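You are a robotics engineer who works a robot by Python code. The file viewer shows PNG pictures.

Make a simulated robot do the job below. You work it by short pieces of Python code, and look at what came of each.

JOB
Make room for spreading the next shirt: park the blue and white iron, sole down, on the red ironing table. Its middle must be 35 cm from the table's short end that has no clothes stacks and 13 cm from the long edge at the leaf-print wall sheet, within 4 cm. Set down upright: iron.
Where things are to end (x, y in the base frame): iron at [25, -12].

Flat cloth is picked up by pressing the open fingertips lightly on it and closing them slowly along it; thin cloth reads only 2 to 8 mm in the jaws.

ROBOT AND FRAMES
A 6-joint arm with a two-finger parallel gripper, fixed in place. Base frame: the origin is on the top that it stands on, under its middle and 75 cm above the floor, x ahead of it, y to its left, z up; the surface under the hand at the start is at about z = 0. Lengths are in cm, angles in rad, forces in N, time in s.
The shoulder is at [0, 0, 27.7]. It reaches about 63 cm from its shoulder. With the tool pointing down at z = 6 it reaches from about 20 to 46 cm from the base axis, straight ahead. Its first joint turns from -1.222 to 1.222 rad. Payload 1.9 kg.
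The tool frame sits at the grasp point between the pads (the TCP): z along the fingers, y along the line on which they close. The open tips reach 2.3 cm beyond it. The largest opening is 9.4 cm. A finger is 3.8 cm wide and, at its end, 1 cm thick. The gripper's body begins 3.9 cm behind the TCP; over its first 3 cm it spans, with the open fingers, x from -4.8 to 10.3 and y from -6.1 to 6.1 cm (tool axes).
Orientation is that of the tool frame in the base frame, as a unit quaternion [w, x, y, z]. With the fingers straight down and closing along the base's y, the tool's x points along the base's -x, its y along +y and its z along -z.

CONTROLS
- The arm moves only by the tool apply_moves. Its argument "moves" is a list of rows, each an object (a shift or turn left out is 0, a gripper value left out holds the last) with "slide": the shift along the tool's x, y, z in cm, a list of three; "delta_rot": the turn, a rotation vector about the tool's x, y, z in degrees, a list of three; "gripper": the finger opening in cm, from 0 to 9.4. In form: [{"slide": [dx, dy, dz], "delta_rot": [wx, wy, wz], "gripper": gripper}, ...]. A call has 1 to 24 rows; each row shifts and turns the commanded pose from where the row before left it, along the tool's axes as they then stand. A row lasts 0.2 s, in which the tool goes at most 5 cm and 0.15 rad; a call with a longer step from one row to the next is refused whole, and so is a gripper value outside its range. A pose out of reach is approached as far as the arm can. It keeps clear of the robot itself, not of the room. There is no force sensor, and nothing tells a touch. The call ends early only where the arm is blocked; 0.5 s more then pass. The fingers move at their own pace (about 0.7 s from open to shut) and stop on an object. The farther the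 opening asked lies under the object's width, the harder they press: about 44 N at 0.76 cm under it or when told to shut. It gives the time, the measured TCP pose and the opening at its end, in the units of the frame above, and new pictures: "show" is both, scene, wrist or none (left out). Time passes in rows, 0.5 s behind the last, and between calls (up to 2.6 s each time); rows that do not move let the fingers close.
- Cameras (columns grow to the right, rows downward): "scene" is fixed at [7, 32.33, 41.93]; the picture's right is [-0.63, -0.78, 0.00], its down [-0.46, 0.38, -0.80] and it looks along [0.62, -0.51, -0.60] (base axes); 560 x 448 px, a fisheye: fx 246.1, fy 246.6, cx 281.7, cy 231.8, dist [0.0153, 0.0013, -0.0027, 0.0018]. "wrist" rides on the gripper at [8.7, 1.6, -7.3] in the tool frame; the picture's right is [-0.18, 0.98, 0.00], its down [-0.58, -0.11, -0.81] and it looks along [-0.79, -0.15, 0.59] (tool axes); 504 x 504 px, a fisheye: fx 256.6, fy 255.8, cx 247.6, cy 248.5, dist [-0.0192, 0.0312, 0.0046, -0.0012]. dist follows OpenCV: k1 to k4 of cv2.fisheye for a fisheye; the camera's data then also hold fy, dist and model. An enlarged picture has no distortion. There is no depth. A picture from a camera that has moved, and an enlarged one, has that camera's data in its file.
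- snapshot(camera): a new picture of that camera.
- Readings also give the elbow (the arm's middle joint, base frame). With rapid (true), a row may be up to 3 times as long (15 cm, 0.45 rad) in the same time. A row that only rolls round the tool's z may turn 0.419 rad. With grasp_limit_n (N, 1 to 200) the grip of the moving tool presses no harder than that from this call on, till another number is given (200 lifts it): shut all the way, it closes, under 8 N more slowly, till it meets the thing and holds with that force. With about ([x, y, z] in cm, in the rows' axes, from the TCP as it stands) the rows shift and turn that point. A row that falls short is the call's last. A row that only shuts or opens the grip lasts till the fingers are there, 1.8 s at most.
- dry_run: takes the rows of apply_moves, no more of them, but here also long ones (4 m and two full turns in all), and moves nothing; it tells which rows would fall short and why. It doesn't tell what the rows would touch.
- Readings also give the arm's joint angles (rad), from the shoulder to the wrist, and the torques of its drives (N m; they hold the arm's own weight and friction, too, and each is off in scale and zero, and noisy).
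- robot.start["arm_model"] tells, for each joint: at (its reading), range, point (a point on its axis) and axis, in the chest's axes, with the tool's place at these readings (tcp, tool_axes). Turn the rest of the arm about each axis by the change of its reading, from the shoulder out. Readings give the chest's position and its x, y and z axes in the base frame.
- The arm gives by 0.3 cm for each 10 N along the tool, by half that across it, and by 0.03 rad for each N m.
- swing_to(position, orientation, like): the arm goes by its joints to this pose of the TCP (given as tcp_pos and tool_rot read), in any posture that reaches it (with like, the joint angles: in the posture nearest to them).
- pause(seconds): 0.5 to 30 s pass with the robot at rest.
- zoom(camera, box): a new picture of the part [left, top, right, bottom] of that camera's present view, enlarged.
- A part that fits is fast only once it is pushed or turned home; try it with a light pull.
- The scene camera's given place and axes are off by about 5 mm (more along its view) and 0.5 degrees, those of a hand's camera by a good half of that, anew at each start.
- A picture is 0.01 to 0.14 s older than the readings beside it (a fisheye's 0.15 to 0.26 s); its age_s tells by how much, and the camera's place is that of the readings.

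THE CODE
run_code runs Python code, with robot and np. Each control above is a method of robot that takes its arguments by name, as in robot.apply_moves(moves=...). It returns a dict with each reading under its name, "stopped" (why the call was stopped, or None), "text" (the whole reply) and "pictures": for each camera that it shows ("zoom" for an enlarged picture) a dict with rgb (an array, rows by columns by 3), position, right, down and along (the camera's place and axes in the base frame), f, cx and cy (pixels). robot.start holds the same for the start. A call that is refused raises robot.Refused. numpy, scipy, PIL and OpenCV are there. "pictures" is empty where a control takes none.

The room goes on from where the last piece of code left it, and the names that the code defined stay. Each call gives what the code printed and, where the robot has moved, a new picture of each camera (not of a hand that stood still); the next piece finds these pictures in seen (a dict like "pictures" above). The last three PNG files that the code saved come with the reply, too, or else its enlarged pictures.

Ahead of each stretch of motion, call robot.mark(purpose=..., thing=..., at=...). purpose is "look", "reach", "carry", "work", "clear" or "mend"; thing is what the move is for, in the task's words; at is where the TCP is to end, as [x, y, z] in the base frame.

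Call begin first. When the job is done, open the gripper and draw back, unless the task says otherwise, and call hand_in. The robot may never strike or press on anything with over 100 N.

Request:
begin()

```text
The code runs in /workdir/runs/start0.
time: 0.0
tcp_pos: [25.47, -20.4, 26.35]
tool_rot: [0.0, 0.001, 1.0, 0.0]
finger_gap: 9.4
joint angles: [0.675, 0.45, 0.0, 1.578, -0.368, 1.312, -1.042]
joint torques: [-0.21, -7.47, -0.12, -3.06, 0.0, -0.05, -0.1]
elbow: [10.49, -8.34, 49.62]
chest position: [0.13, 0.02, 27.68]
chest axes: [[1.0, -0.0004, 0.0], [0.0004, 1.0, 0.0], [0.0, 0.0, 1.0]]
at 0 s; pictures: scene, wrist
```

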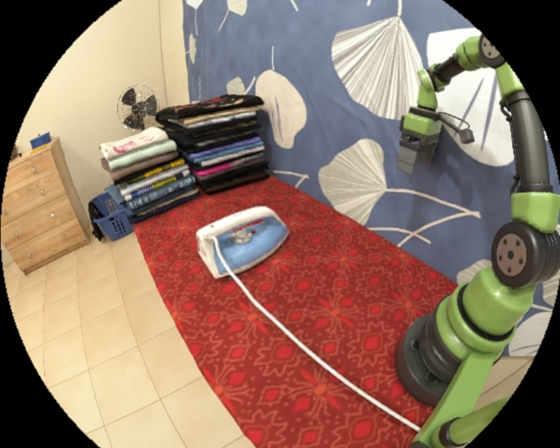

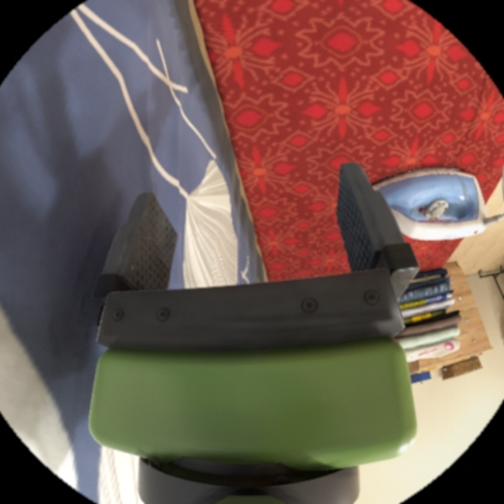

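```python
import json
print({k:(v if k!='pictures' else None) for k,v in robot.start.items()})
for c,p in robot.start['pictures'].items():
    print(c,{k:v for k,v in p.items() if k!='rgb'})
from PIL import Image
z=robot.zoom(camera='scene',box=[180,180,310,290])
print({k:v for k,v in z['pictures']['zoom'].items() if k!='rgb'}, z['pictures']['zoom']['rgb'].shape)
z1=z['pictures']['zoom']
z=robot.zoom(camera='wrist',box=[360,135,504,279])
z2=z['pictures']['zoom']
print({k:v for k,v in z['pictures']['zoom'].items() if k!='rgb'})
```

```text
{'stopped': None, 'text': 'time: 0.0\ntcp_pos: [25.47, -20.4, 26.35]\ntool_rot: [0.0, 0.001, 1.0, 0.0]\nfinger_gap: 9.4\njoint angles: [0.675, 0.45, 0.0, 1.578, -0.368, 1.312, -1.042]\njoint torques: [-0.21, -7.47, -0.12, -3.06, 0.0, -0.05, -0.1]\nelbow: [10.49, -8.34, 49.62]\nchest position: [0.13, 0.02, 27.68]\nchest axes: [[1.0, -0.0004, 0.0], [0.0004, 1.0, 0.0], [0.0, 0.0, 1.0]]', 'time': 0.0, 'tcp_pos': [25.47, -20.4, 26.35], 'tool_rot': [0.0, 0.001, 1.0, 0.0], 'finger_gap': 9.4, 'joint angles': [0.675, 0.45, 0.0, 1.578, -0.368, 1.312, -1.042], 'joint torques': [-0.21, -7.47, -0.12, -3.06, 0.0, -0.05, -0.1], 'elbow': [10.49, -8.34, 49.62], 'chest position': [0.13, 0.02, 27.68], 'chest axes': [[1.0, -0.0004, 0.0], [0.0004, 1.0, 0.0], [0.0, 0.0, 1.0]], 'pictures': None, 'arm_model': {'at': [0.67562, 0.44977, 0.0, 1.57848, -0.36774, 1.31179, -1.04126], 'range': [[-1.18682, 1.18682], [-1.46608, 2.05949], [0.0, 0.0], [0.03491, 2.56563], [-2.86234, 2.86234], [-2.86234, 2.86234], [-3.00197, 3.00197]], 'point': [[0.0, 0.0, -10.7], [0.0, 0.0, 0.0], [2.62, -2.1, 6.96], [10.45, -8.37, 22.14], [15.82, -12.68, 21.46], [25.46, -20.4, 15.39], [25.46, -20.41, 9.39]], 'axis': [[0.0, 0.0, -1.0], [0.6253, 0.7804, 0.0], [0.0, 0.0, 0.0], [0.6253, 0.7804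, 0.0], [0.7001, -0.561, -0.4417], [0.7482, 0.4359, -0.5002], [0.0003, -0.0006, -1.0]], 'slides': [False, False, False, False, False, False, False], 'tcp': [25.47, -20.41, -1.31], 'tool_axes': [[-1.0, 0.0016, -0.0003], [0.0016, 1.0, -0.0006], [0.0003, -0.0006, -1.0]]}}
scene {'position': array([ 7.  , 32.33, 41.93]), 'right': array([-0.6308, -0.776 ,  0.    ]), 'down': array([-0.4626,  0.376 , -0.8029]), 'along': array([ 0.623 , -0.5065, -0.5961]), 'f': 246.1, 'cx': 281.7, 'cy': 231.8, 'fy': 246.6, 'dist': array([ 0.0153,  0.0013, -0.0027,  0.0018]), 'model': 'fisheye', 'age_s': 0.18}
wrist {'position': array([ 16.72, -18.69,  33.54]), 'right': array([ 0.1889,  0.982 , -0.001 ]), 'down': array([ 0.5808, -0.1109,  0.8064]), 'along': array([ 0.7918, -0.153 , -0.5914]), 'f': 256.6, 'cx': 247.6, 'cy': 248.5, 'fy': 255.8, 'dist': array([-0.0192,  0.0312,  0.0046, -0.0012]), 'model': 'fisheye', 'age_s': 0.178}
{'position': array([ 7.  , 32.33, 41.93]), 'right': array([-0.6308, -0.776 ,  0.    ]), 'down': array([-0.4626,  0.376 , -0.8029]), 'along': array([ 0.623 , -0.5065, -0.5961]), 'f': 993.9, 'cx': 443.0, 'cy': 265.5, 'age_s': 0.18} (560, 560, 3)
{'position': array([ 16.72, -18.69,  33.54]), 'right': array([ 0.1889,  0.982 , -0.001 ]), 'down': array([ 0.5808, -0.1109,  0.8064]), 'along': array([ 0.7918, -0.153 , -0.5914]), 'f': 423.3, 'cx': -200.2, 'cy': 369.7, 'age_s': 0.178}
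at 0 s; pictures: 002_zoom.png, 003_zoom.png
```

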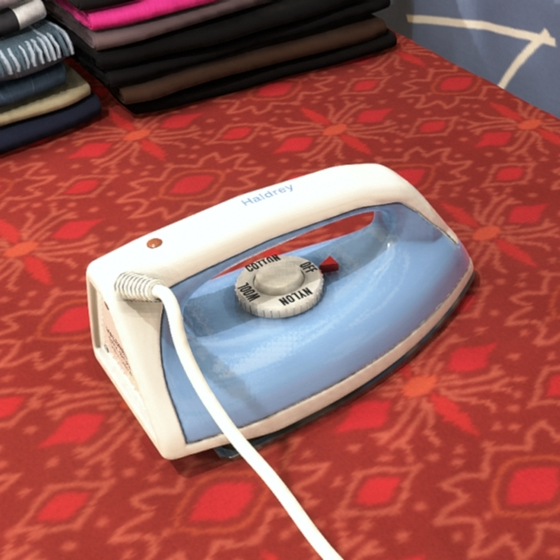

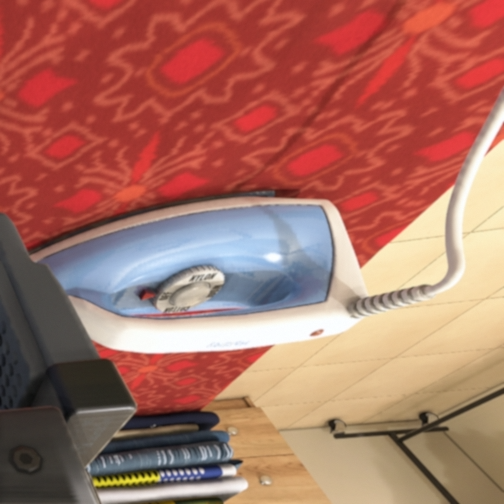

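```python
import cv2
def ray(p,u,v):
    if p.get('model')=='fisheye':
        K=np.array([[p['f'],0,p['cx']],[0,p['fy'],p['cy']],[0,0,1.]])
        xd=(u-p['cx'])/p['f']; yd=(v-p['cy'])/p['fy']
        td=np.hypot(xd,yd); t=td; k=p['dist']
        for _ in range(30):
            g=t*(1+k[0]*t**2+k[1]*t**4+k[2]*t**6+k[3]*t**8)-td
            t-=g/(1+3*k[0]*t**2+5*k[1]*t**4+7*k[2]*t**6+9*k[3]*t**8)
        s=np.sin(t)/max(td,1e-9)
        d=xd*s*p['right']+yd*s*p['down']+np.cos(t)*p['along']
    else:
        d=(u-p['cx'])/p['f']*p['right']+(v-p['cy'])/p['f']*p['down']+p['along']
    return np.array(p['position']),d/np.linalg.norm(d)
def onz(p,u,v,z=0):
    o,d=ray(p,u,v); return o+d*(z-o[2])/d[2]
def tri(*obs):
    A=np.zeros((3,3));b=np.zeros(3);R=[ray(*o) for o in obs]
    for o,d in R:
        M=np.eye(3)-np.outer(d,d);A+=M;b+=M@o
    X=np.linalg.solve(A,b)
    return X.round(2),[round(float(np.linalg.norm(np.cross(X-o,d))),2) for o,d in R]
def proj(p,X):
    d=np.array(X,float)-p['position']; x=d@p['right'];y=d@p['down'];z=d@p['along']
    if p.get('model')=='fisheye':
        r=np.hypot(x,y);t=np.arctan2(r,z);k=p['dist']
        td=t*(1+k[0]*t**2+k[1]*t**4+k[2]*t**6+k[3]*t**8)
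        return np.array([p['cx']+p['f']*td*x/r,p['cy']+p['fy']*td*y/r])
    return np.array([p['cx']+p['f']*x/z,p['cy']+p['f']*y/z])
print('lamp',tri((z1,154,243),(z2,317,333)))
print('logo',tri((z1,267,194),(z2,228,344)))
print('dial',tri((z1,279,274),(z2,190,294)))
print('pointer',tri((z1,329,265),(z2,148,295)))
print('cord root',tri((z1,120,285),(z2,355,308)))
print('cord end',tri((z1,155,290),(z2,431,292)))
print('blue heel corner',tri((z1,186,443),(z2,324,206)))
print('heel corner',tri((z1,167,458),(z2,331,201)))
print('sole corner',tri((z1,222,458),(z2,275,193)))
S=robot.start['pictures']['scene'];W=robot.start['pictures']['wrist']
for uv in [(272,177),(330,207),(400,250),(450,280),(135,228),(165,310),(200,370),(250,440)]:
    print(uv,onz(S,*uv).round(1))
for uv in [(195,0),(215,80),(240,170),(267,280)]:
    print(uv,onz(W,*uv).round(1))
# top view
def topview(p,z=0,xr=(-20,90),yr=(-40,40),s=10):
    xs=np.arange(xr[1],xr[0],-1/s);ys=np.arange(yr[1],yr[0],-1/s)
    X,Y=np.meshgrid(xs,ys,indexing='ij')
    d=np.stack([X,Y,np.full_like(X,z)],-1)-p['position']
    x=d@p['right'];y=d@p['down'];zz=d@p['along']
    if p.get('model')=='fisheye':
        r=np.hypot(x,y);t=np.arctan2(r,zz);k=p['dist']
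        td=t*(1+k[0]*t**2+k[1]*t**4+k[2]*t**6+k[3]*t**8)
        u=p['cx']+p['f']*td*x/r;v=p['cy']+p['fy']*td*y/r
    else:
        u=p['cx']+p['f']*x/zz;v=p['cy']+p['f']*y/zz
    im=cv2.remap(np.ascontiguousarray(p['rgb']),u.astype('f4'),v.astype('f4'),cv2.INTER_CUBIC)
    for gx in range(int(np.ceil(xr[0]/10))*10,xr[1]+1,10):
        r_=int((xr[1]-gx)*s);cv2.line(im,(0,r_),(im.shape[1],r_),(255,255,0),1);cv2.putText(im,str(gx),(2,r_-2),0,.5,(0,255,0),1)
    for gy in range(int(np.ceil(yr[0]/10))*10,yr[1]+1,10):
        c=int((yr[1]-gy)*s);cv2.line(im,(c,0),(c,im.shape[0]),(255,255,0),1);cv2.putText(im,str(gy),(c+2,14),0,.5,(0,255,0),1)
    return im
Image.fromarray(topview(S,s=8)).save('top_s.png')
Image.fromarray(topview(W,s=8)).save('top_w.png')
Image.fromarray(S['rgb']).resize((1120,896),Image.LANCZOS).save('s2.png')
```

```text
lamp (array([49.82, 17.11, 11.31]), [0.27, 0.27])
logo (array([49.41, 10.36, 11.81]), [0.32, 0.32])
dial (array([49.28, 10.26,  6.2 ]), [0.36, 0.36])
pointer (array([49.04,  7.01,  5.68]), [0.19, 0.19])
cord root (array([48.78, 19.66, 10.21]), [0.41, 0.41])
cord end (array([44.53, 19.41, 12.53]), [0.24, 0.24])
blue heel corner (array([44.51, 19.57,  2.33]), [0.11, 0.11])
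heel corner (array([44.76, 20.66,  1.64]), [0.16, 0.16])
sole corner (array([44.65, 17.69, -0.3 ]), [0.15, 0.15])
(272, 177) [ 83.1 -24.3   0. ]
(330, 207) [ 51.4 -24.7   0. ]
(400, 250) [ 23.4 -23.6   0. ]
(450, 280) [  6.9 -24.    0. ]
(135, 228) [83.1 33.   0. ]
(165, 310) [44.8 34.1  0. ]
(200, 370) [28.2 33.7  0. ]
(250, 440) [13.1 33.6  0. ]
(195, 0) [ 14.6 -24.3   0. ]
(215, 80) [ 25.2 -24.6   0. ]
(240, 170) [ 40.5 -24.5   0. ]
(267, 280) [ 76.7 -25.    0. ]
at 0 s; pictures: top_s.png, top_w.png, s2.png
```

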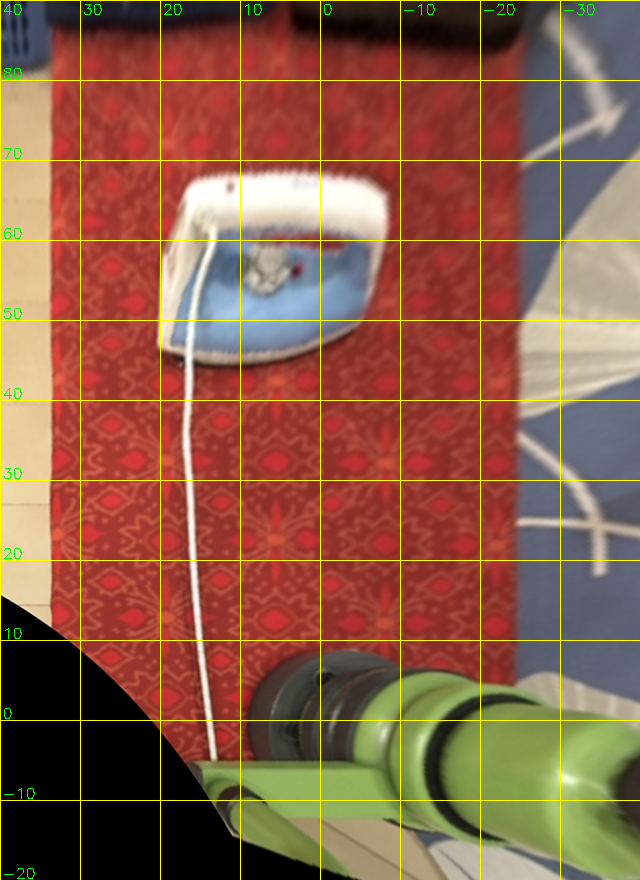

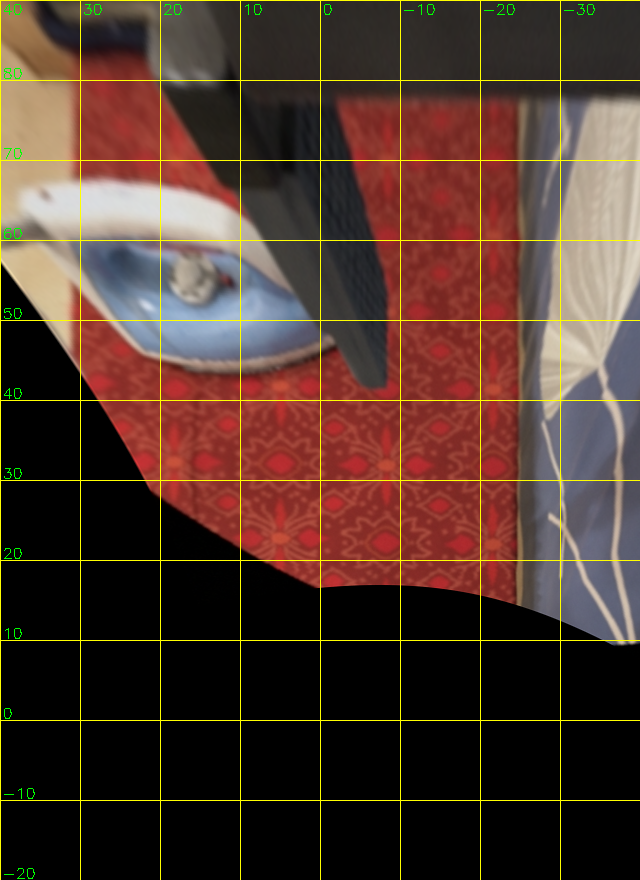

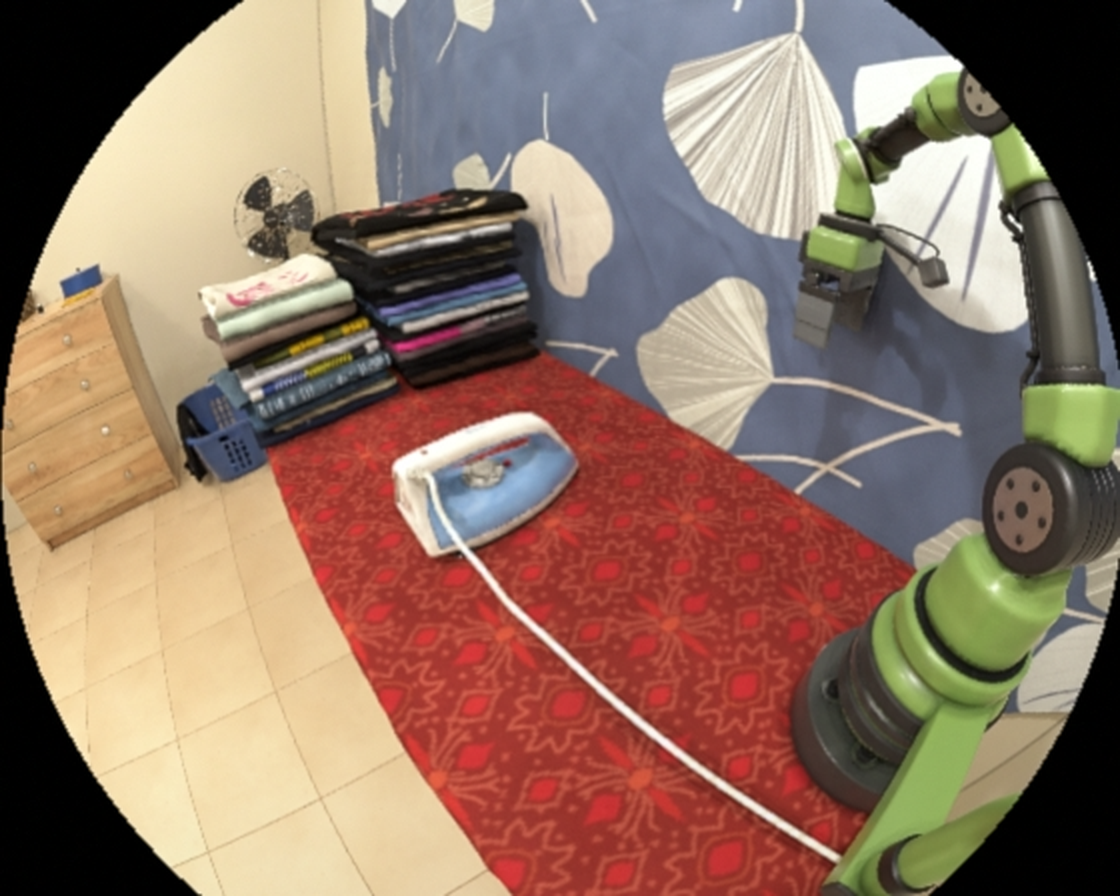

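```python
from scipy.spatial.transform import Rotation as Rot, Slerp
def q2R(q): return Rot.from_quat([q[1],q[2],q[3],q[0]])
def toolR(tilt,yaw=0,side=1):
    # tool x along side*+y, fingers leaning outward (+x) by tilt; all turned by yaw about z
    t=np.radians(tilt)
    z=np.array([np.sin(t),0,-np.cos(t)]);x=np.array([0,side*1.,0]);y=np.cross(z,x)
    return Rot.from_euler('z',yaw,degrees=True)*Rot.from_matrix(np.stack([x,y,z],1))
def rows_from(p0,R0,poses,grip=None):
    rows=[];p=np.array(p0,float);R=R0
    for i,(pp,RR) in enumerate(poses):
        r={'slide':[float(a) for a in R.inv().apply(np.array(pp)-p)],'delta_rot':[float(a) for a in (R.inv()*RR).as_rotvec(degrees=True)]}
        if grip is not None: r['gripper']=float(grip[i] if hasattr(grip,'__len__') else grip)
        rows.append(r);p=np.array(pp,float);R=RR
    return rows
p0=np.array(robot.start['tcp_pos']);R0=q2R(robot.start['tool_rot'])
for side in (1,-1):
  for tilt in (16,20):
    Rg=toolR(tilt,0,side);G=np.array([49.4,9,10.3])
    H=G-Rg.apply([0,0,9])
    poses=[(H,Rg),(G,Rg),(G+[-1,0,5],Rg),([25,-11.5,15],toolR(tilt,-20,side)),([25,-11.5,10.3],toolR(tilt,-20,side))]
    r=robot.dry_run(moves=rows_from(p0,R0,poses))
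    print(side,tilt,r['text'])
za=robot.zoom(camera='scene',box=[190,195,250,255])['pictures']['zoom']
zb=robot.zoom(camera='scene',box=[238,195,298,255])['pictures']['zoom']
zc=robot.zoom(camera='scene',box=[380,300,528,448])['pictures']['zoom']
```

```text
1 16 would fall short: row 5 (row 5: the arm can't take that pose from this posture; short by 4.1 cm and 0.0 rad; another posture of the arm reaches the last pose)
1 20 every row is in reach
-1 16 would fall short: row 5 (row 5: the arm can't take that pose from this posture; short by 4.1 cm and 0.0 rad; another posture of the arm reaches the last pose)
-1 20 every row is in reach
at 0 s; pictures: scene, wrist, 008_zoom.png, 009_zoom.png, 010_zoom.png
```

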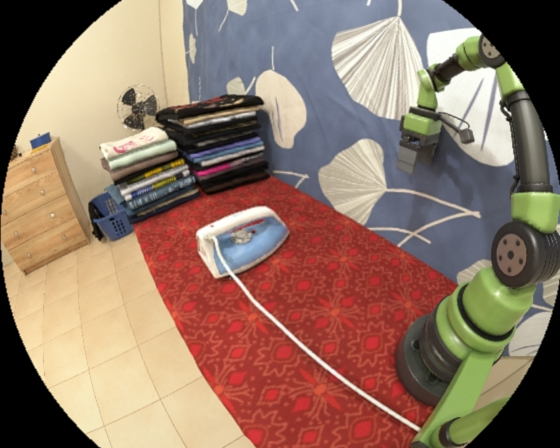

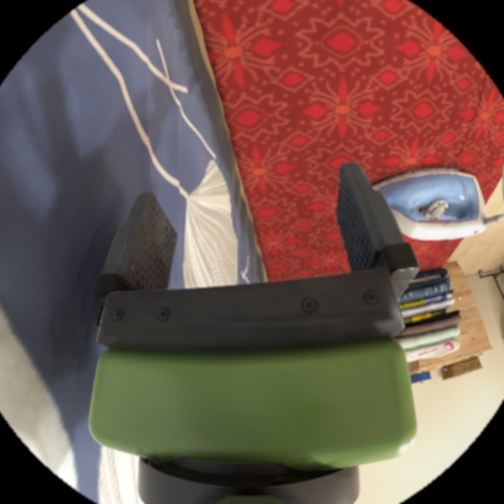

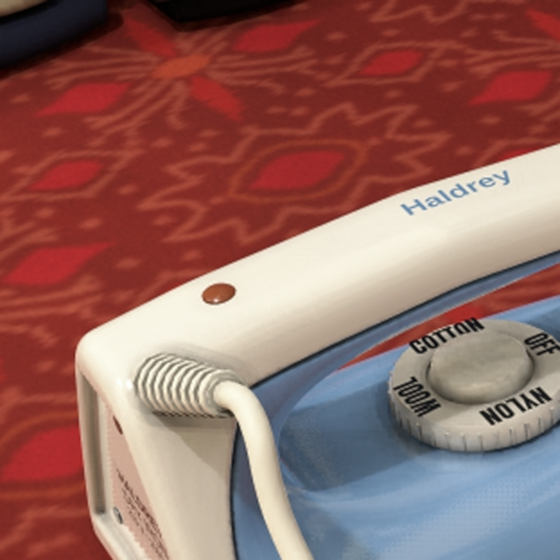

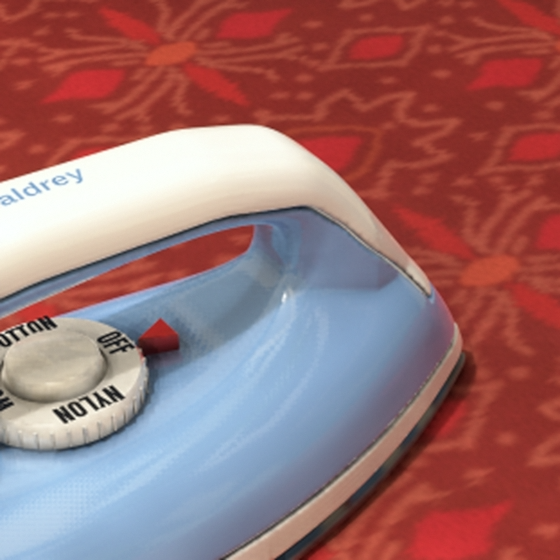

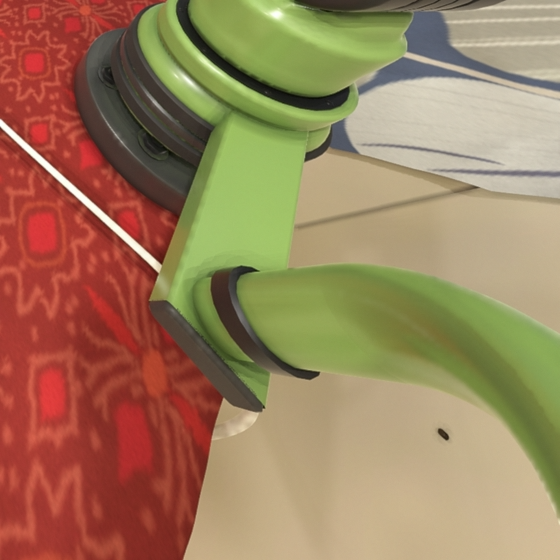

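```python
am=robot.start['arm_model'];idx=[0,1,3,4,5,6]
q0=np.array(am['at'])[idx];PT=np.array(am['point'])[idx];AX=np.array(am['axis'])[idx];RG=np.array(am['range'])[idx]
AX=AX/np.linalg.norm(AX,axis=1)[:,None]
CH=np.array([0,0,27.68])
T0=Rot.from_matrix(np.array(am['tool_axes']).T)
def fk(q):
    p=np.array(am['tcp']);R=T0
    for i in range(5,-1,-1):
        r=Rot.from_rotvec(AX[i]*(q[i]-q0[i]));p=PT[i]+r.apply(p-PT[i]);R=r*R
    return p+CH,R
from scipy.optimize import least_squares
def ik(p,R,qi):
    def f(q):
        pp,RR=fk(q);return np.r_[pp-p,20*(RR*R.inv()).as_rotvec(),0.01*(q-qi)]
    s=least_squares(f,qi);return s.x,np.linalg.norm(s.fun[:6])
def track(poses,qi,n=8,show=True):
    p,R=fk(qi);q=qi.copy();out=[]
    for pp,RR in poses:
        sl=Slerp([0,1],Rot.concatenate([R,RR]))
        for t in np.linspace(0,1,n+1)[1:]:
            q,e=ik(p+(np.array(pp)-p)*t,sl(t),q);out.append(np.r_[q,e])
        p,R=np.array(pp,float),RR
    return np.array(out)
np.set_printoptions(precision=2,suppress=True,linewidth=150)
G=np.array([49.4,9,10.3])
for side in (1,-1):
    Rg=toolR(19,0,side);H=G-Rg.apply([0,0,9])
    o=track([(H,Rg),(G,Rg)],q0,n=5);print('side',side);print(o[[4,9]])
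    qg=o[-1,:6]
    for yaw in (-60,-36,0,25):
        o=track([(G+[-1,0,4],Rg),([25,-11.5,14],toolR(19,yaw,side)),([25,-11.5,10.3],toolR(19,yaw,side))],qg,n=10)
        print('yaw',yaw);print(o[[9,12,14,16,17,18,19,24,29]])
```

```text
side 1
[[-0.22  0.96  1.02 -0.35  0.98  1.58  0.  ]
 [-0.2   1.3   0.7  -0.34  0.95  1.57  0.  ]]
yaw -60
[[-0.21  1.14  0.85 -0.35  0.96  1.57  0.  ]
 [-0.12  0.84  1.54 -0.45  0.55  2.12  0.  ]
 [-0.05  0.72  1.84 -0.64  0.4   2.52  0.  ]
 [ 0.06  0.63  2.07 -0.93  0.32  2.97  0.  ]
 [ 0.13  0.59  2.16 -1.11  0.29  3.2   0.  ]
 [ 0.21  0.56  2.25 -1.29  0.27  3.43  0.  ]
 [ 0.3   0.54  2.32 -1.48  0.26  3.64  0.  ]
 [ 0.3   0.62  2.32 -1.84  0.26  4.    0.  ]
 [ 0.3   0.7   2.32 -2.14  0.3   4.3   0.  ]]
yaw -36
[[-0.21  1.14  0.85 -0.35  0.96  1.57  0.  ]
 [-0.11  0.83  1.56 -0.35  0.51  1.93  0.  ]
 [-0.01  0.71  1.87 -0.48  0.32  2.19  0.  ]
 [ 0.11  0.61  2.11 -0.83  0.17  2.63  0.  ]
 [ 0.19  0.57  2.21 -1.24  0.12  3.04  0.  ]
 [ 0.28  0.54  2.3  -1.83  0.11  3.62  0.  ]
 [ 0.38  0.52  2.37 -2.36  0.13  4.11  0.  ]
 [ 0.38  0.6   2.38 -2.74  0.21  4.44  0.  ]
 [ 0.38  0.69  2.38 -2.9   0.3   4.56  0.  ]]
yaw 0
[[-0.21  1.14  0.85 -0.35  0.96  1.57  0.  ]
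 [-0.08  0.83  1.58 -0.18  0.47  1.59  0.  ]
 [ 0.04  0.7   1.88 -0.01  0.26  1.41  0.  ]
 [ 0.2   0.61  2.12  0.59  0.13  0.73  0.  ]
 [ 0.3   0.57  2.21  1.18  0.12  0.05  0.  ]
 [ 0.41  0.55  2.29  1.56  0.15 -0.45  0.  ]
 [ 0.53  0.53  2.35  1.68  0.19 -0.71  0.  ]
 [ 0.53  0.61  2.36  2.1   0.23 -1.16  0.  ]
 [ 0.53  0.69  2.35  2.34  0.29 -1.44  0.  ]]
yaw 25
[[-0.21  1.14  0.85 -0.35  0.96  1.57  0.  ]
 [-0.06  0.83  1.58 -0.06  0.47  1.33  0.  ]
 [ 0.08  0.71  1.87  0.29  0.31  0.86  0.  ]
 [ 0.25  0.62  2.08  0.79  0.27  0.12  0.  ]
 [ 0.36  0.59  2.16  0.96  0.29 -0.2   0.  ]
 [ 0.48  0.57  2.23  1.03  0.32 -0.45  0.  ]
 [ 0.6   0.56  2.27  1.02  0.37 -0.62  0.  ]
 [ 0.6   0.63  2.27  1.26  0.34 -0.87  0.  ]
 [ 0.6   0.71  2.27  1.51  0.33 -1.12  0.  ]]
side -1
[[-0.22  0.96  1.02 -0.35  0.98 -1.56  0.  ]
 [-0.2   1.3   0.7  -0.34  0.95 -1.57  0.  ]]
yaw -60
[[-0.21  1.14  0.85 -0.35  0.96 -1.57  0.  ]
 [-0.12  0.84  1.54 -0.45  0.55 -1.02  0.  ]
 [-0.05  0.72  1.84 -0.64  0.4  -0.62  0.  ]
 [ 0.06  0.63  2.07 -0.93  0.32 -0.17  0.  ]
 [ 0.13  0.59  2.16 -1.11  0.29  0.06  0.  ]
 [ 0.21  0.56  2.25 -1.29  0.27  0.29  0.  ]
 [ 0.3   0.54  2.32 -1.48  0.26  0.49  0.  ]
 [ 0.3   0.62  2.32 -1.84  0.26  0.86  0.  ]
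 [ 0.3   0.7   2.32 -2.14  0.29  1.16  0.  ]]
yaw -36
[[-0.21  1.14  0.85 -0.35  0.96 -1.57  0.  ]
 [-0.11  0.83  1.56 -0.35  0.51 -1.22  0.  ]
 [-0.01  0.71  1.87 -0.48  0.32 -0.96  0.  ]
 [ 0.11  0.61  2.11 -0.83  0.17 -0.52  0.  ]
 [ 0.19  0.57  2.21 -1.23  0.12 -0.1   0.  ]
 [ 0.28  0.54  2.3  -1.83  0.11  0.47  0.  ]
 [ 0.38  0.52  2.37 -2.36  0.13  0.96  0.  ]
 [ 0.38  0.6   2.38 -2.74  0.21  1.3   0.  ]
 [ 0.38  0.69  2.38 -2.9   0.29  1.42  0.  ]]
yaw 0
[[-0.21  1.14  0.85 -0.35  0.96 -1.57  0.  ]
 [-0.08  0.83  1.57 -0.18  0.47 -1.56  0.  ]
 [ 0.04  0.7   1.88 -0.01  0.26 -1.73  0.  ]
 [ 0.2   0.61  2.12  0.59  0.13 -2.41  0.  ]
 [ 0.3   0.57  2.21  1.17  0.12 -3.08  0.  ]
 [ 0.41  0.55  2.29  1.55  0.15 -3.58  0.  ]
 [ 0.53  0.53  2.35  1.67  0.19 -3.85  0.  ]
 [ 0.53  0.61  2.35  2.09  0.23 -4.29  0.  ]
 [ 0.53  0.69  2.35  2.34  0.29 -4.58  0.  ]]
yaw 25
[[-0.21  1.14  0.85 -0.35  0.96 -1.57  0.  ]
 [-0.06  0.83  1.57 -0.06  0.47 -1.81  0.  ]
 [ 0.08  0.71  1.87  0.29  0.31 -2.29  0.  ]
 [ 0.25  0.62  2.08  0.79  0.27 -3.02  0.  ]
 [ 0.36  0.59  2.16  0.96  0.29 -3.34  0.  ]
 [ 0.48  0.57  2.22  1.03  0.33 -3.59  0.  ]
 [ 0.6   0.56  2.26  1.02  0.37 -3.76  0.  ]
 [ 0.6   0.63  2.27  1.26  0.34 -4.    0.  ]
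 [ 0.6   0.71  2.27  1.51  0.33 -4.26  0.  ]]
at 0 s; pictures: none, as the robot has not moved
```

```python
def onx(p,u,v,x):
    o,d=ray(p,u,v); return (o+d*(x-o[0])/d[0]).round(2)
print('seam',onx(z1,280,234,47.8),'under',onx(z1,280,244,48.5),'nose',onx(z1,471,265,49.2))
def ease(n):
    t=np.linspace(0,1,n+1)[1:]
    tt=np.linspace(0,1,1001);v=np.minimum(1,np.minimum(tt,1-tt)/0.25);v=0.5-0.5*np.cos(np.pi*v)
    s=np.cumsum(v);s/=s[-1];return np.interp(t,tt,s)
def line(pa,Ra,pb,Rb,n):
    sl=Slerp([0,1],Rot.concatenate([Ra,Rb]))
    return [(np.array(pa)+(np.array(pb)-np.array(pa))*s,sl(min(s,1))) for s in ease(n)]
def chk(rows): return max(np.linalg.norm(r['slide']) for r in rows),max(np.radians(np.linalg.norm(r['delta_rot'])) for r in rows)
Rg=toolR(18,0,-1);G=np.array([49.4,9.3,10.4]);H=G-Rg.apply([0,0,8])
n=16
rows=rows_from(p0,R0,line(p0,R0,H,Rg,n),grip=np.linspace(9.4,7.4,n+1)[1:].round(2)*0+7.4)
print(H,chk(rows));d=robot.dry_run(moves=rows);print(d['text'])
if 'every row' in d['text']:
    robot.mark(purpose='reach',thing='iron',at=[float(a) for a in H])
    r=robot.apply_moves(moves=rows);print(r['text'])
    cp,cR=H.copy(),Rg
```

```text
seam [47.8  10.8  10.51] under [48.5  10.5   9.32] nose [49.2  -4.51  0.41]
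[46.93  9.3  18.01] (np.float64(3.1315058392214103), np.float64(0.13310184989615603))
every row is in reach
time: 3.6
tcp_pos: [46.82, 9.43, 17.78]
tool_rot: [0.11, -0.697, 0.699, -0.111]
finger_gap: 7.42
joint angles: [-0.222, 1.011, 0.0, 0.962, -0.36, 1.011, -1.571]
joint torques: [-0.23, -9.71, 0.13, -3.61, 0.0, -0.34, -0.12]
elbow: [22.35, 5.25, 39.44]
joints allow a turn about the tool's z of: [4.538, -1.396]
chest position: [0.13, 0.02, 27.68]
chest axes: [[1.0, 0.0, 0.0], [0.0, 1.0, 0.0], [0.0, 0.0, 1.0]]
at 4 s; pictures: scene, wrist
```

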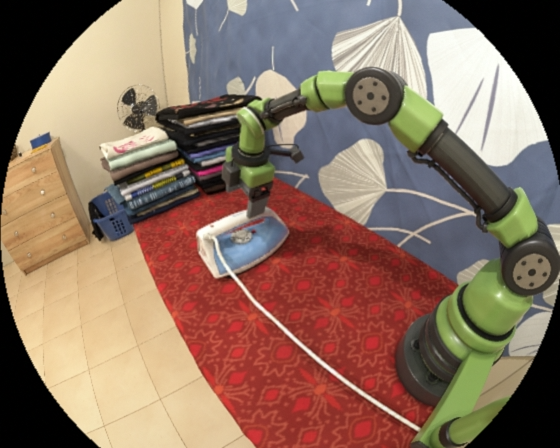

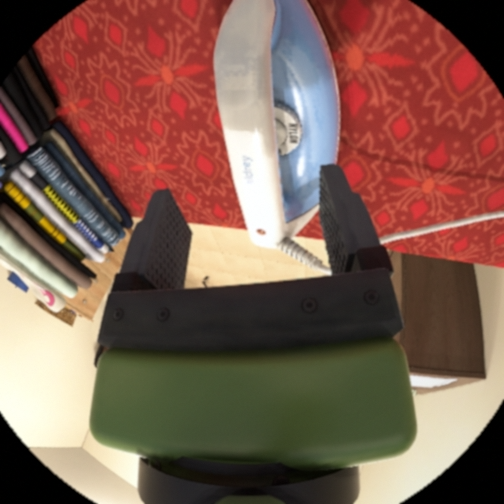

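```python
W2=seen['wrist'];S2=seen['scene']
z3=robot.zoom(camera='wrist',box=[170,100,370,300])['pictures']['zoom']
z4=robot.zoom(camera='wrist',box=[185,0,365,180])['pictures']['zoom']
z5=robot.zoom(camera='scene',box=[180,150,310,280])['pictures']['zoom']
print({k:v for k,v in z3.items() if k!='rgb'})
```

```text
{'position': array([42.96,  0.63, 24.05]), 'right': array([-0.94,  0.19, -0.3 ]), 'down': array([-0.14,  0.58,  0.8 ]), 'along': array([ 0.32,  0.79, -0.52]), 'f': 531.1, 'cx': 188.7, 'cy': 384.4, 'age_s': 0.162}
at 4 s; pictures: 015_zoom.png, 016_zoom.png, 017_zoom.png
```

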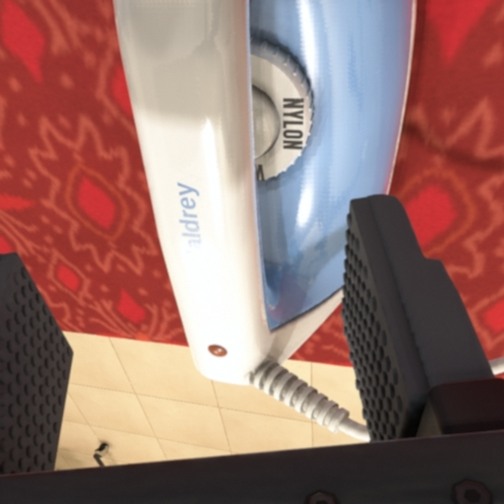

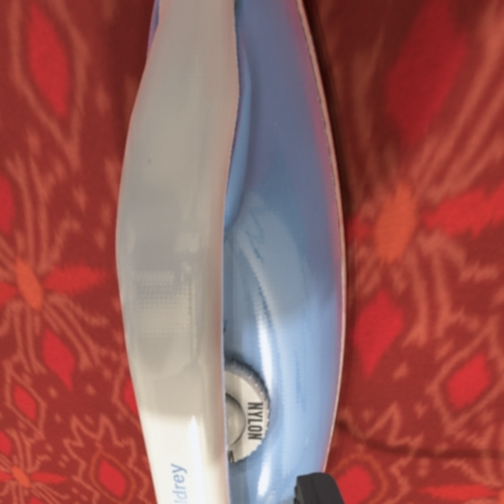

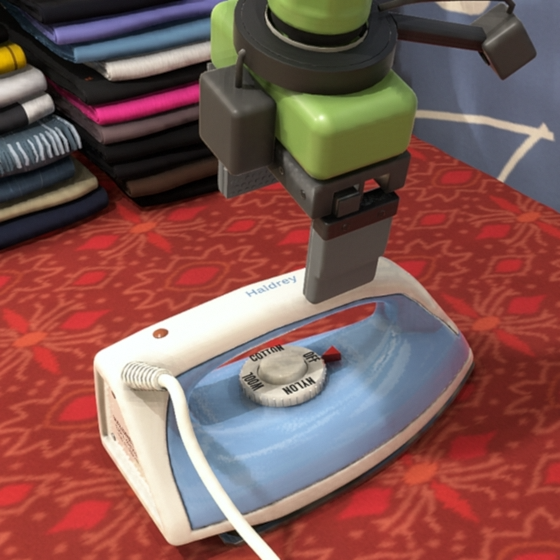

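```python
print('lamp',tri((z1,154,243),(z3,217,351)),tri((z2,317,333),(z3,217,351)),tri((z1,154,243),(z2,317,333),(z3,217,351)))
print('logo y',tri((za,503,177),(z3,188,189)))
print('logo d',tri((za,458,190),(z3,191,222)))
print('nylon',tri((z1,295,297),(z3,293,124)),tri((z2,203,277),(z3,293,124)))
print('cord end',tri((z1,155,290),(z3,345,422)),tri((z2,431,292),(z3,345,422)))
for z in (10.5,11,11.5):
    print(z,[onz(z3,*uv,z).round(1) for uv in [(115,20),(247,20),(155,210),(256,210),(185,335),(268,325)]])
print('nose',[onz(z4,*uv,z).round(1) for uv,z in [((118,230),10.8),((223,230),10.3)]])
print('body edge',[onz(W2,*uv,1.5).round(1) for uv in [(310,0),(330,60),(339,110),(337,150)]])
# cord
for uv in [(385,240),(440,226),(500,215)]:
    best=min((tri((W2,*uv),(S,*a))[1][0],tuple(tri((W2,*uv),(S,*a))[0])) for a in [np.array(A)+(np.array(B)-A)*t for A,B in zip([(216,240),(222,262),(255,302),(320,361)],[(222,262),(255,302),(320,361),(418,429)]) for t in np.linspace(0,1,30)])
    print(uv,best)
```

```text
lamp (array([49.23, 17.21, 11.7 ]), [0.31, 0.31]) (array([48.87, 16.41, 11.76]), [0.2, 0.2]) (array([49.39, 17.09, 11.48]), [0.41, 0.33, 0.33])
logo y (array([48.65,  9.21, 12.3 ]), [0.26, 0.26])
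logo d (array([48.86, 10.43, 12.23]), [0.31, 0.31])
nylon (array([46.89, 10.64,  6.44]), [0.17, 0.17]) (array([46.94, 10.49,  6.01]), [0.25, 0.25])
cord end (array([44.01, 19.41, 12.79]), [0.39, 0.39]) (array([43.73, 18.56, 12.89]), [0.06, 0.06])
10.5 [array([50.2,  5.5, 10.5]), array([46.9,  5.7, 10.5]), array([50.6, 11.1, 10.5]), array([47.1, 11. , 10.5]), array([50.8, 17.5, 10.5]), array([47.1, 16.3, 10.5])]
11 [array([50. ,  5.3, 11. ]), array([46.7,  5.5, 11. ]), array([50.3, 10.7, 11. ]), array([47. , 10.6, 11. ]), array([50.5, 16.9, 11. ]), array([47. , 15.7, 11. ])]
11.5 [array([49.7,  5.1, 11.5]), array([46.6,  5.3, 11.5]), array([50. , 10.3, 11.5]), array([46.8, 10.2, 11.5]), array([50.3, 16.3, 11.5]), array([46.8, 15.2, 11.5])]
nose [array([49.4,  2.6, 10.8]), array([46.6,  3.1, 10.3])]
body edge [array([45.3,  0.7,  1.5]), array([44.1,  5.7,  1.5]), array([43.4, 10.4,  1.5]), array([43.5, 14.9,  1.5])]
(385, 240) (0.05, (np.float64(38.0), np.float64(19.59), np.float64(8.39)))
(440, 226) (0.05, (np.float64(32.15), np.float64(18.93), np.float64(6.12)))
(500, 215) (0.06, (np.float64(24.46), np.float64(17.67), np.float64(4.01)))
at 4 s; pictures: none, as the robot has not moved
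```

```python
Rg=toolR(17,-3,-1);G=np.array([48.75,9.2,10.75])
rows=rows_from(cp,cR,line(cp,cR,G,Rg,7),grip=7.0)
print(chk(rows));d=robot.dry_run(moves=rows);print(d['text'])
if 'every row' in d['text']:
    robot.mark(purpose='reach',thing='iron',at=[float(a) for a in G])
    r=robot.apply_moves(moves=rows,show='both');print(r['text']);cp,cR=G.copy(),Rg
    W3=r['pictures']['wrist']
    ok=r['stopped'] is None and np.linalg.norm(np.array(r['tcp_pos'])-G)<0.6
    if ok:
        r=robot.apply_moves(moves=[{'gripper':0}]);print(r['text'])
    z6=robot.zoom(camera='scene',box=[180,165,310,295])['pictures']['zoom']
```

```text
(np.float64(1.4255880819193794), np.float64(0.010512671719642333))
every row is in reach
time: 5.5
tcp_pos: [48.67, 9.03, 10.79]
tool_rot: [0.101, -0.682, 0.716, -0.106]
finger_gap: 7.0
joint angles: [-0.211, 1.283, 0.0, 0.707, -0.37, 1.014, -1.531]
joint torques: [0.01, -11.39, 0.11, -3.3, 0.01, -0.43, -0.02]
elbow: [24.61, 5.4, 32.7]
joints allow a turn about the tool's z of: [4.538, -1.396]
chest position: [0.13, 0.02, 27.68]
chest axes: [[1.0, 0.0, 0.0], [0.0, 1.0, 0.0], [0.0, 0.0, 1.0]]
time: 6.7
tcp_pos: [48.67, 9.02, 10.78]
tool_rot: [0.101, -0.682, 0.717, -0.106]
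finger_gap: 3.36
joint angles: [-0.209, 1.283, 0.0, 0.707, -0.368, 1.014, -1.531]
joint torques: [0.02, -11.13, 0.05, -4.23, 0.12, -0.53, -0.23]
elbow: [24.61, 5.4, 32.7]
joints allow a turn about the tool's z of: [4.538, -1.396]
chest position: [0.13, 0.02, 27.68]
chest axes: [[1.0, 0.0, 0.0], [0.0, 1.0, 0.0], [0.0, 0.0, 1.0]]
at 7 s; pictures: scene, wrist, 021_zoom.png
```

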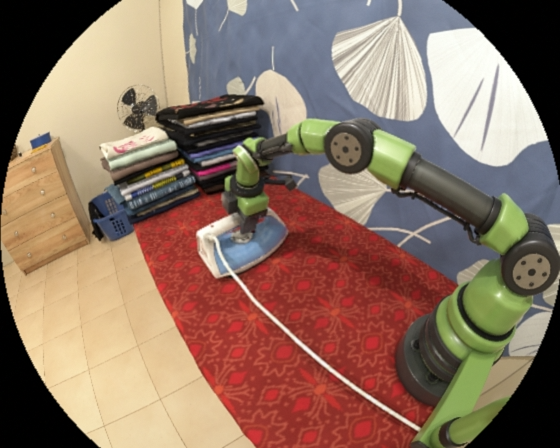

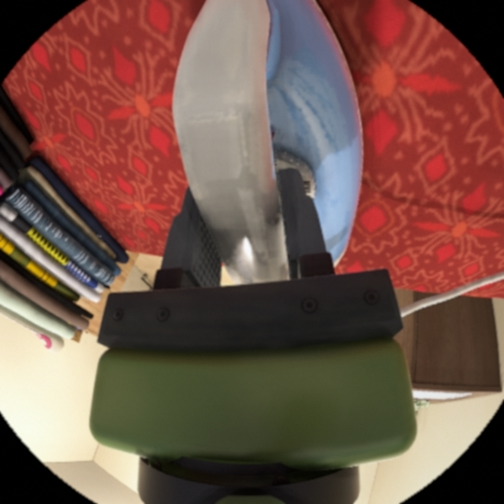

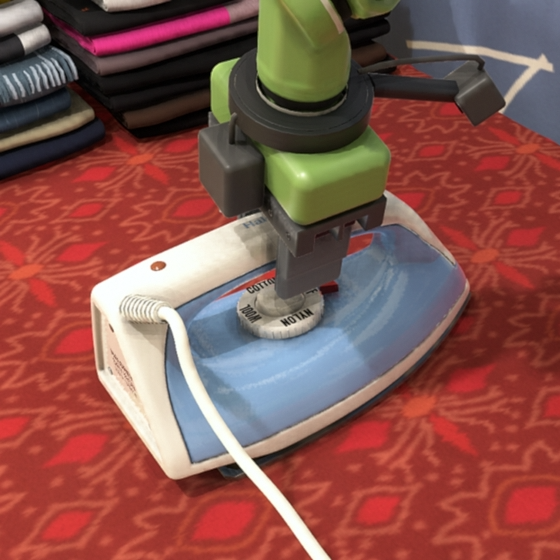

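```python
W4=seen['wrist'];S4=seen['scene']
for n_,a,b,z in [('lamp',(154,243),(157,266),11.5),('heel',(167,458),(170,477),1.6),('sole',(222,458),(226,476),0),('pointer',(329,265),(330,286),5.7)]:
    print(n_,onz(z1,*a,z).round(2),onz(z6,*b,z).round(2))
L=G+[-1.2,-0.3,4.5]
rows=rows_from(cp,cR,line(cp,cR,L,Rg,6))
d=robot.dry_run(moves=rows);print(d['text'])
if 'every row' in d['text']:
    robot.mark(purpose='carry',thing='iron',at=[float(a) for a in L])
    r=robot.apply_moves(moves=rows);print(r['text']);cp,cR=L.copy(),Rg
    z7=robot.zoom(camera='scene',box=[180,155,310,285])['pictures']['zoom']
```

```text
lamp [50.01 17.09 11.5 ] [49.97 17.11 11.5 ]
heel [45.02 20.62  1.6 ] [45.05 20.59  1.6 ]
sole [44.58 17.76  0.  ] [44.62 17.62  0.  ]
pointer [49.31  6.93  5.7 ] [49.4   6.83  5.7 ]
every row is in reach
time: 8.4
tcp_pos: [47.44, 8.88, 15.45]
tool_rot: [0.101, -0.683, 0.716, -0.107]
finger_gap: 3.37
joint angles: [-0.213, 1.101, 0.0, 0.883, -0.377, 1.023, -1.531]
joint torques: [0.09, -15.45, 0.26, -5.57, 0.04, -0.79, -0.02]
elbow: [23.61, 5.15, 37.29]
joints allow a turn about the tool's z of: [4.538, -1.396]
chest position: [0.13, 0.02, 27.68]
chest axes: [[1.0, 0.0, -0.0001], [0.0, 1.0, 0.0], [0.0001, 0.0, 1.0]]
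at 8 s; pictures: scene, wrist, 025_zoom.png
```

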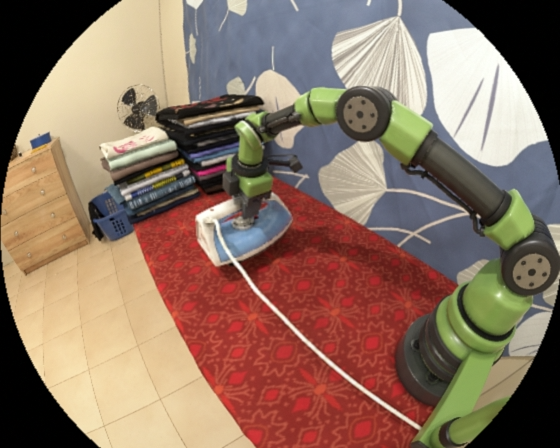

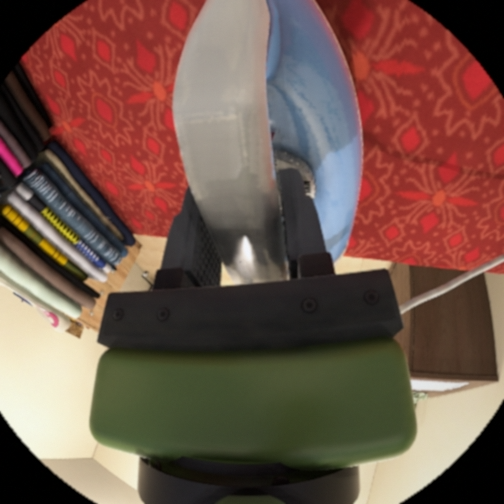

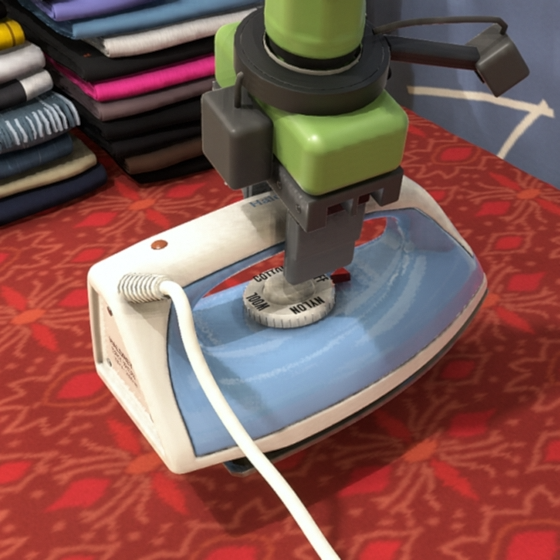

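```python
qc=np.array(r['joint angles'])[idx]
for yaw in (-55,-65,-75):
    Rt=toolR(17,yaw,-1);T=np.array([25.6,-11.7,10.75])
    poses=[(T+[0,0,3],Rt),(T,Rt),(T-Rt.apply([0,0,5]),Rt),(T-Rt.apply([0,0,5])+[0,0,7],Rt)]
    o=track(poses,qc,n=10)
    print(yaw);print(o[[1,3,5,6,7,8,9,14,19,24,29,34,39]])
    print(robot.dry_run(moves=rows_from(cp,cR,poses))['text'])
```

```text
-55
[[-0.15  0.89  1.36 -0.38  0.72 -1.23  0.  ]
 [-0.08  0.76  1.69 -0.46  0.52 -0.94  0.  ]
 [ 0.02  0.67  1.94 -0.61  0.38 -0.62  0.  ]
 [ 0.08  0.63  2.04 -0.73  0.32 -0.45  0.  ]
 [ 0.16  0.6   2.13 -0.87  0.28 -0.25  0.  ]
 [ 0.24  0.57  2.21 -1.06  0.24 -0.03  0.  ]
 [ 0.33  0.56  2.28 -1.27  0.21  0.2   0.  ]
 [ 0.33  0.62  2.28 -1.62  0.2   0.57  0.  ]
 [ 0.33  0.68  2.28 -1.96  0.21  0.9   0.  ]
 [ 0.31  0.57  2.31 -1.51  0.21  0.46  0.  ]
 [ 0.29  0.46  2.33 -1.07  0.25  0.01  0.  ]
 [ 0.29  0.33  2.29 -0.67  0.4  -0.48  0.  ]
 [ 0.29  0.22  2.22 -0.54  0.58 -0.73  0.  ]]
every row is in reach
-65
[[-0.16  0.9   1.36 -0.4   0.73 -1.18  0.  ]
 [-0.09  0.77  1.67 -0.5   0.55 -0.85  0.  ]
 [ 0.01  0.67  1.92 -0.65  0.43 -0.5   0.  ]
 [ 0.07  0.64  2.02 -0.76  0.38 -0.32  0.  ]
 [ 0.14  0.61  2.11 -0.87  0.34 -0.13  0.  ]
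 [ 0.21  0.58  2.19 -1.    0.31  0.05  0.  ]
 [ 0.3   0.57  2.25 -1.14  0.29  0.22  0.  ]
 [ 0.3   0.63  2.25 -1.38  0.26  0.48  0.  ]
 [ 0.3   0.69  2.25 -1.64  0.25  0.75  0.  ]
 [ 0.28  0.58  2.28 -1.28  0.27  0.4   0.  ]
 [ 0.25  0.48  2.29 -0.99  0.34  0.09  0.  ]
 [ 0.25  0.35  2.25 -0.71  0.48 -0.29  0.  ]
 [ 0.25  0.24  2.18 -0.6   0.66 -0.51  0.  ]]
every row is in reach
-75
[[-0.16  0.9   1.35 -0.42  0.74 -1.14  0.  ]
 [-0.09  0.77  1.66 -0.53  0.58 -0.76  0.  ]
 [-0.    0.68  1.9  -0.68  0.48 -0.39  0.  ]
 [ 0.05  0.65  2.   -0.76  0.44 -0.21  0.  ]
 [ 0.12  0.62  2.08 -0.85  0.41 -0.04  0.  ]
 [ 0.2   0.59  2.15 -0.94  0.38  0.12  0.  ]
 [ 0.28  0.58  2.22 -1.03  0.37  0.26  0.  ]
 [ 0.28  0.64  2.22 -1.19  0.33  0.45  0.  ]
 [ 0.28  0.7   2.22 -1.38  0.3   0.66  0.  ]
 [ 0.26  0.6   2.24 -1.11  0.35  0.38  0.  ]
 [ 0.23  0.5   2.24 -0.91  0.42  0.15  0.  ]
 [ 0.23  0.37  2.2  -0.72  0.57 -0.14  0.  ]
 [ 0.23  0.27  2.14 -0.64  0.75 -0.34  0.  ]]
every row is in reach
at 8 s; pictures: scene, wrist
```

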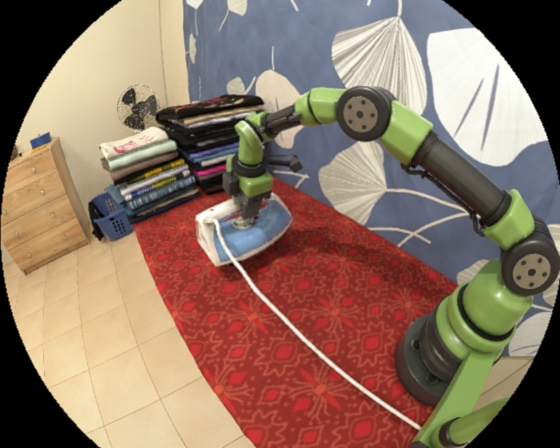

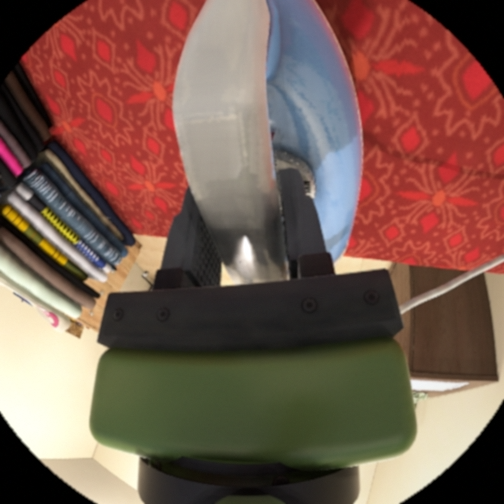

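```python
Rt=toolR(17,-65,-1);T=np.array([25.6,-11.7,10.75]);A=T+[0,0,2.8]
rows=rows_from(cp,cR,line(cp,cR,A,Rt,20))
print(chk(rows));d=robot.dry_run(moves=rows);print(d['text'])
if 'every row' in d['text']:
    robot.mark(purpose='carry',thing='iron',at=[float(a) for a in A])
    r=robot.apply_moves(moves=rows);print(r['text']);cp,cR=A.copy(),Rt
    z8=robot.zoom(camera='scene',box=[310,170,480,340])['pictures']['zoom']
```

```text
(np.float64(2.010033167222212), np.float64(0.07214027574909918))
every row is in reach
time: 12.6
tcp_pos: [25.65, -11.74, 13.52]
tool_rot: [0.029, -0.216, 0.965, -0.144]
finger_gap: 3.37
joint angles: [0.3, 0.576, 0.0, 2.246, -1.155, 0.286, 0.236]
joint torques: [-0.15, -8.72, 0.04, -2.29, -0.14, 0.15, 0.01]
elbow: [15.17, -4.78, 48.07]
joints allow a turn about the tool's z of: [2.793, -3.316]
chest position: [0.13, 0.02, 27.68]
chest axes: [[1.0, 0.0, 0.0], [0.0, 1.0, 0.0], [0.0, 0.0, 1.0]]
at 13 s; pictures: scene, wrist, 033_zoom.png
```

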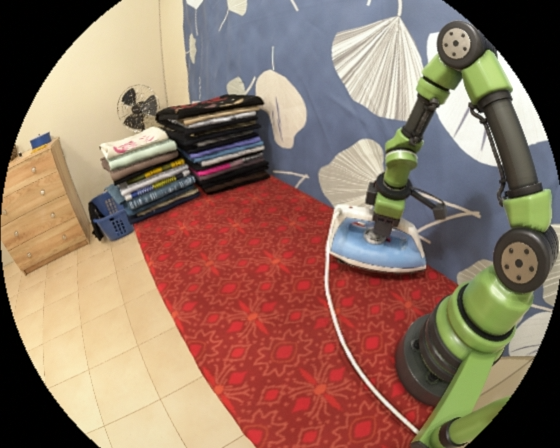

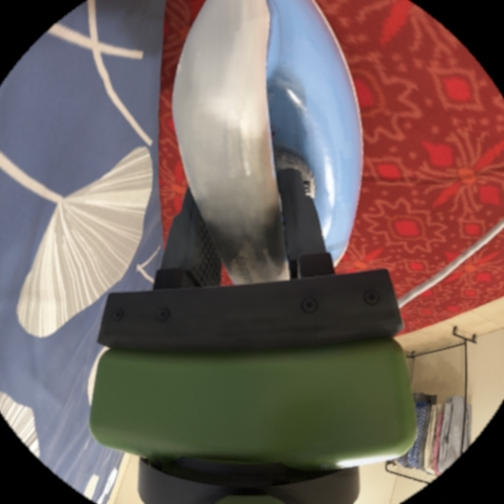

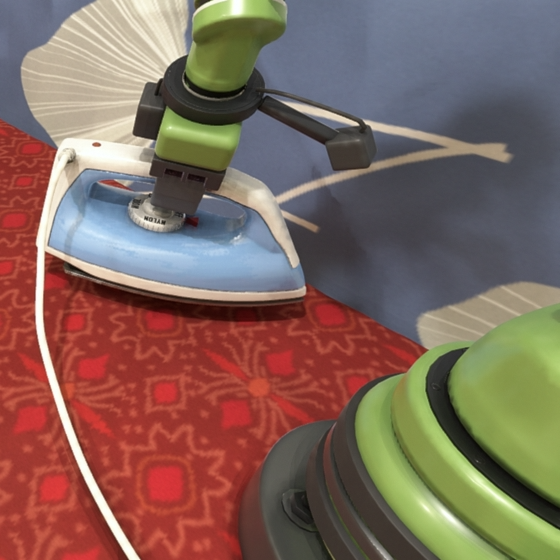

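```python
print('nose',onz(z8,305,297,2.75+0.8).round(1),'lamp',onz(z8,96,145,2.75+11.5).round(1))
T=np.array([25.6,-11.7,10.6])
rows=rows_from(cp,cR,line(cp,cR,T,Rt,7))
robot.mark(purpose='carry',thing='iron',at=[float(a) for a in T])
r=robot.apply_moves(moves=rows);print(r['text']);cp,cR=T.copy(),Rt
z9=robot.zoom(camera='scene',box=[315,190,435,310])['pictures']['zoom']
```

```text
nose [ 13.6 -17.7   3.5] lamp [33.2 -8.9 14.2]
time: 14.5
tcp_pos: [25.69, -11.72, 10.73]
tool_rot: [0.032, -0.215, 0.966, -0.144]
finger_gap: 3.37
joint angles: [0.302, 0.688, 0.0, 2.255, -1.649, 0.25, 0.763]
joint torques: [0.16, -8.16, 0.11, -1.64, 0.01, 0.28, -0.16]
elbow: [17.37, -5.3, 45.7]
joints allow a turn about the tool's z of: [2.269, -3.84]
chest position: [0.13, 0.02, 27.68]
chest axes: [[1.0, 0.0, 0.0], [0.0, 1.0, 0.0], [0.0, 0.0, 1.0]]
at 15 s; pictures: scene, wrist, 036_zoom.png
```

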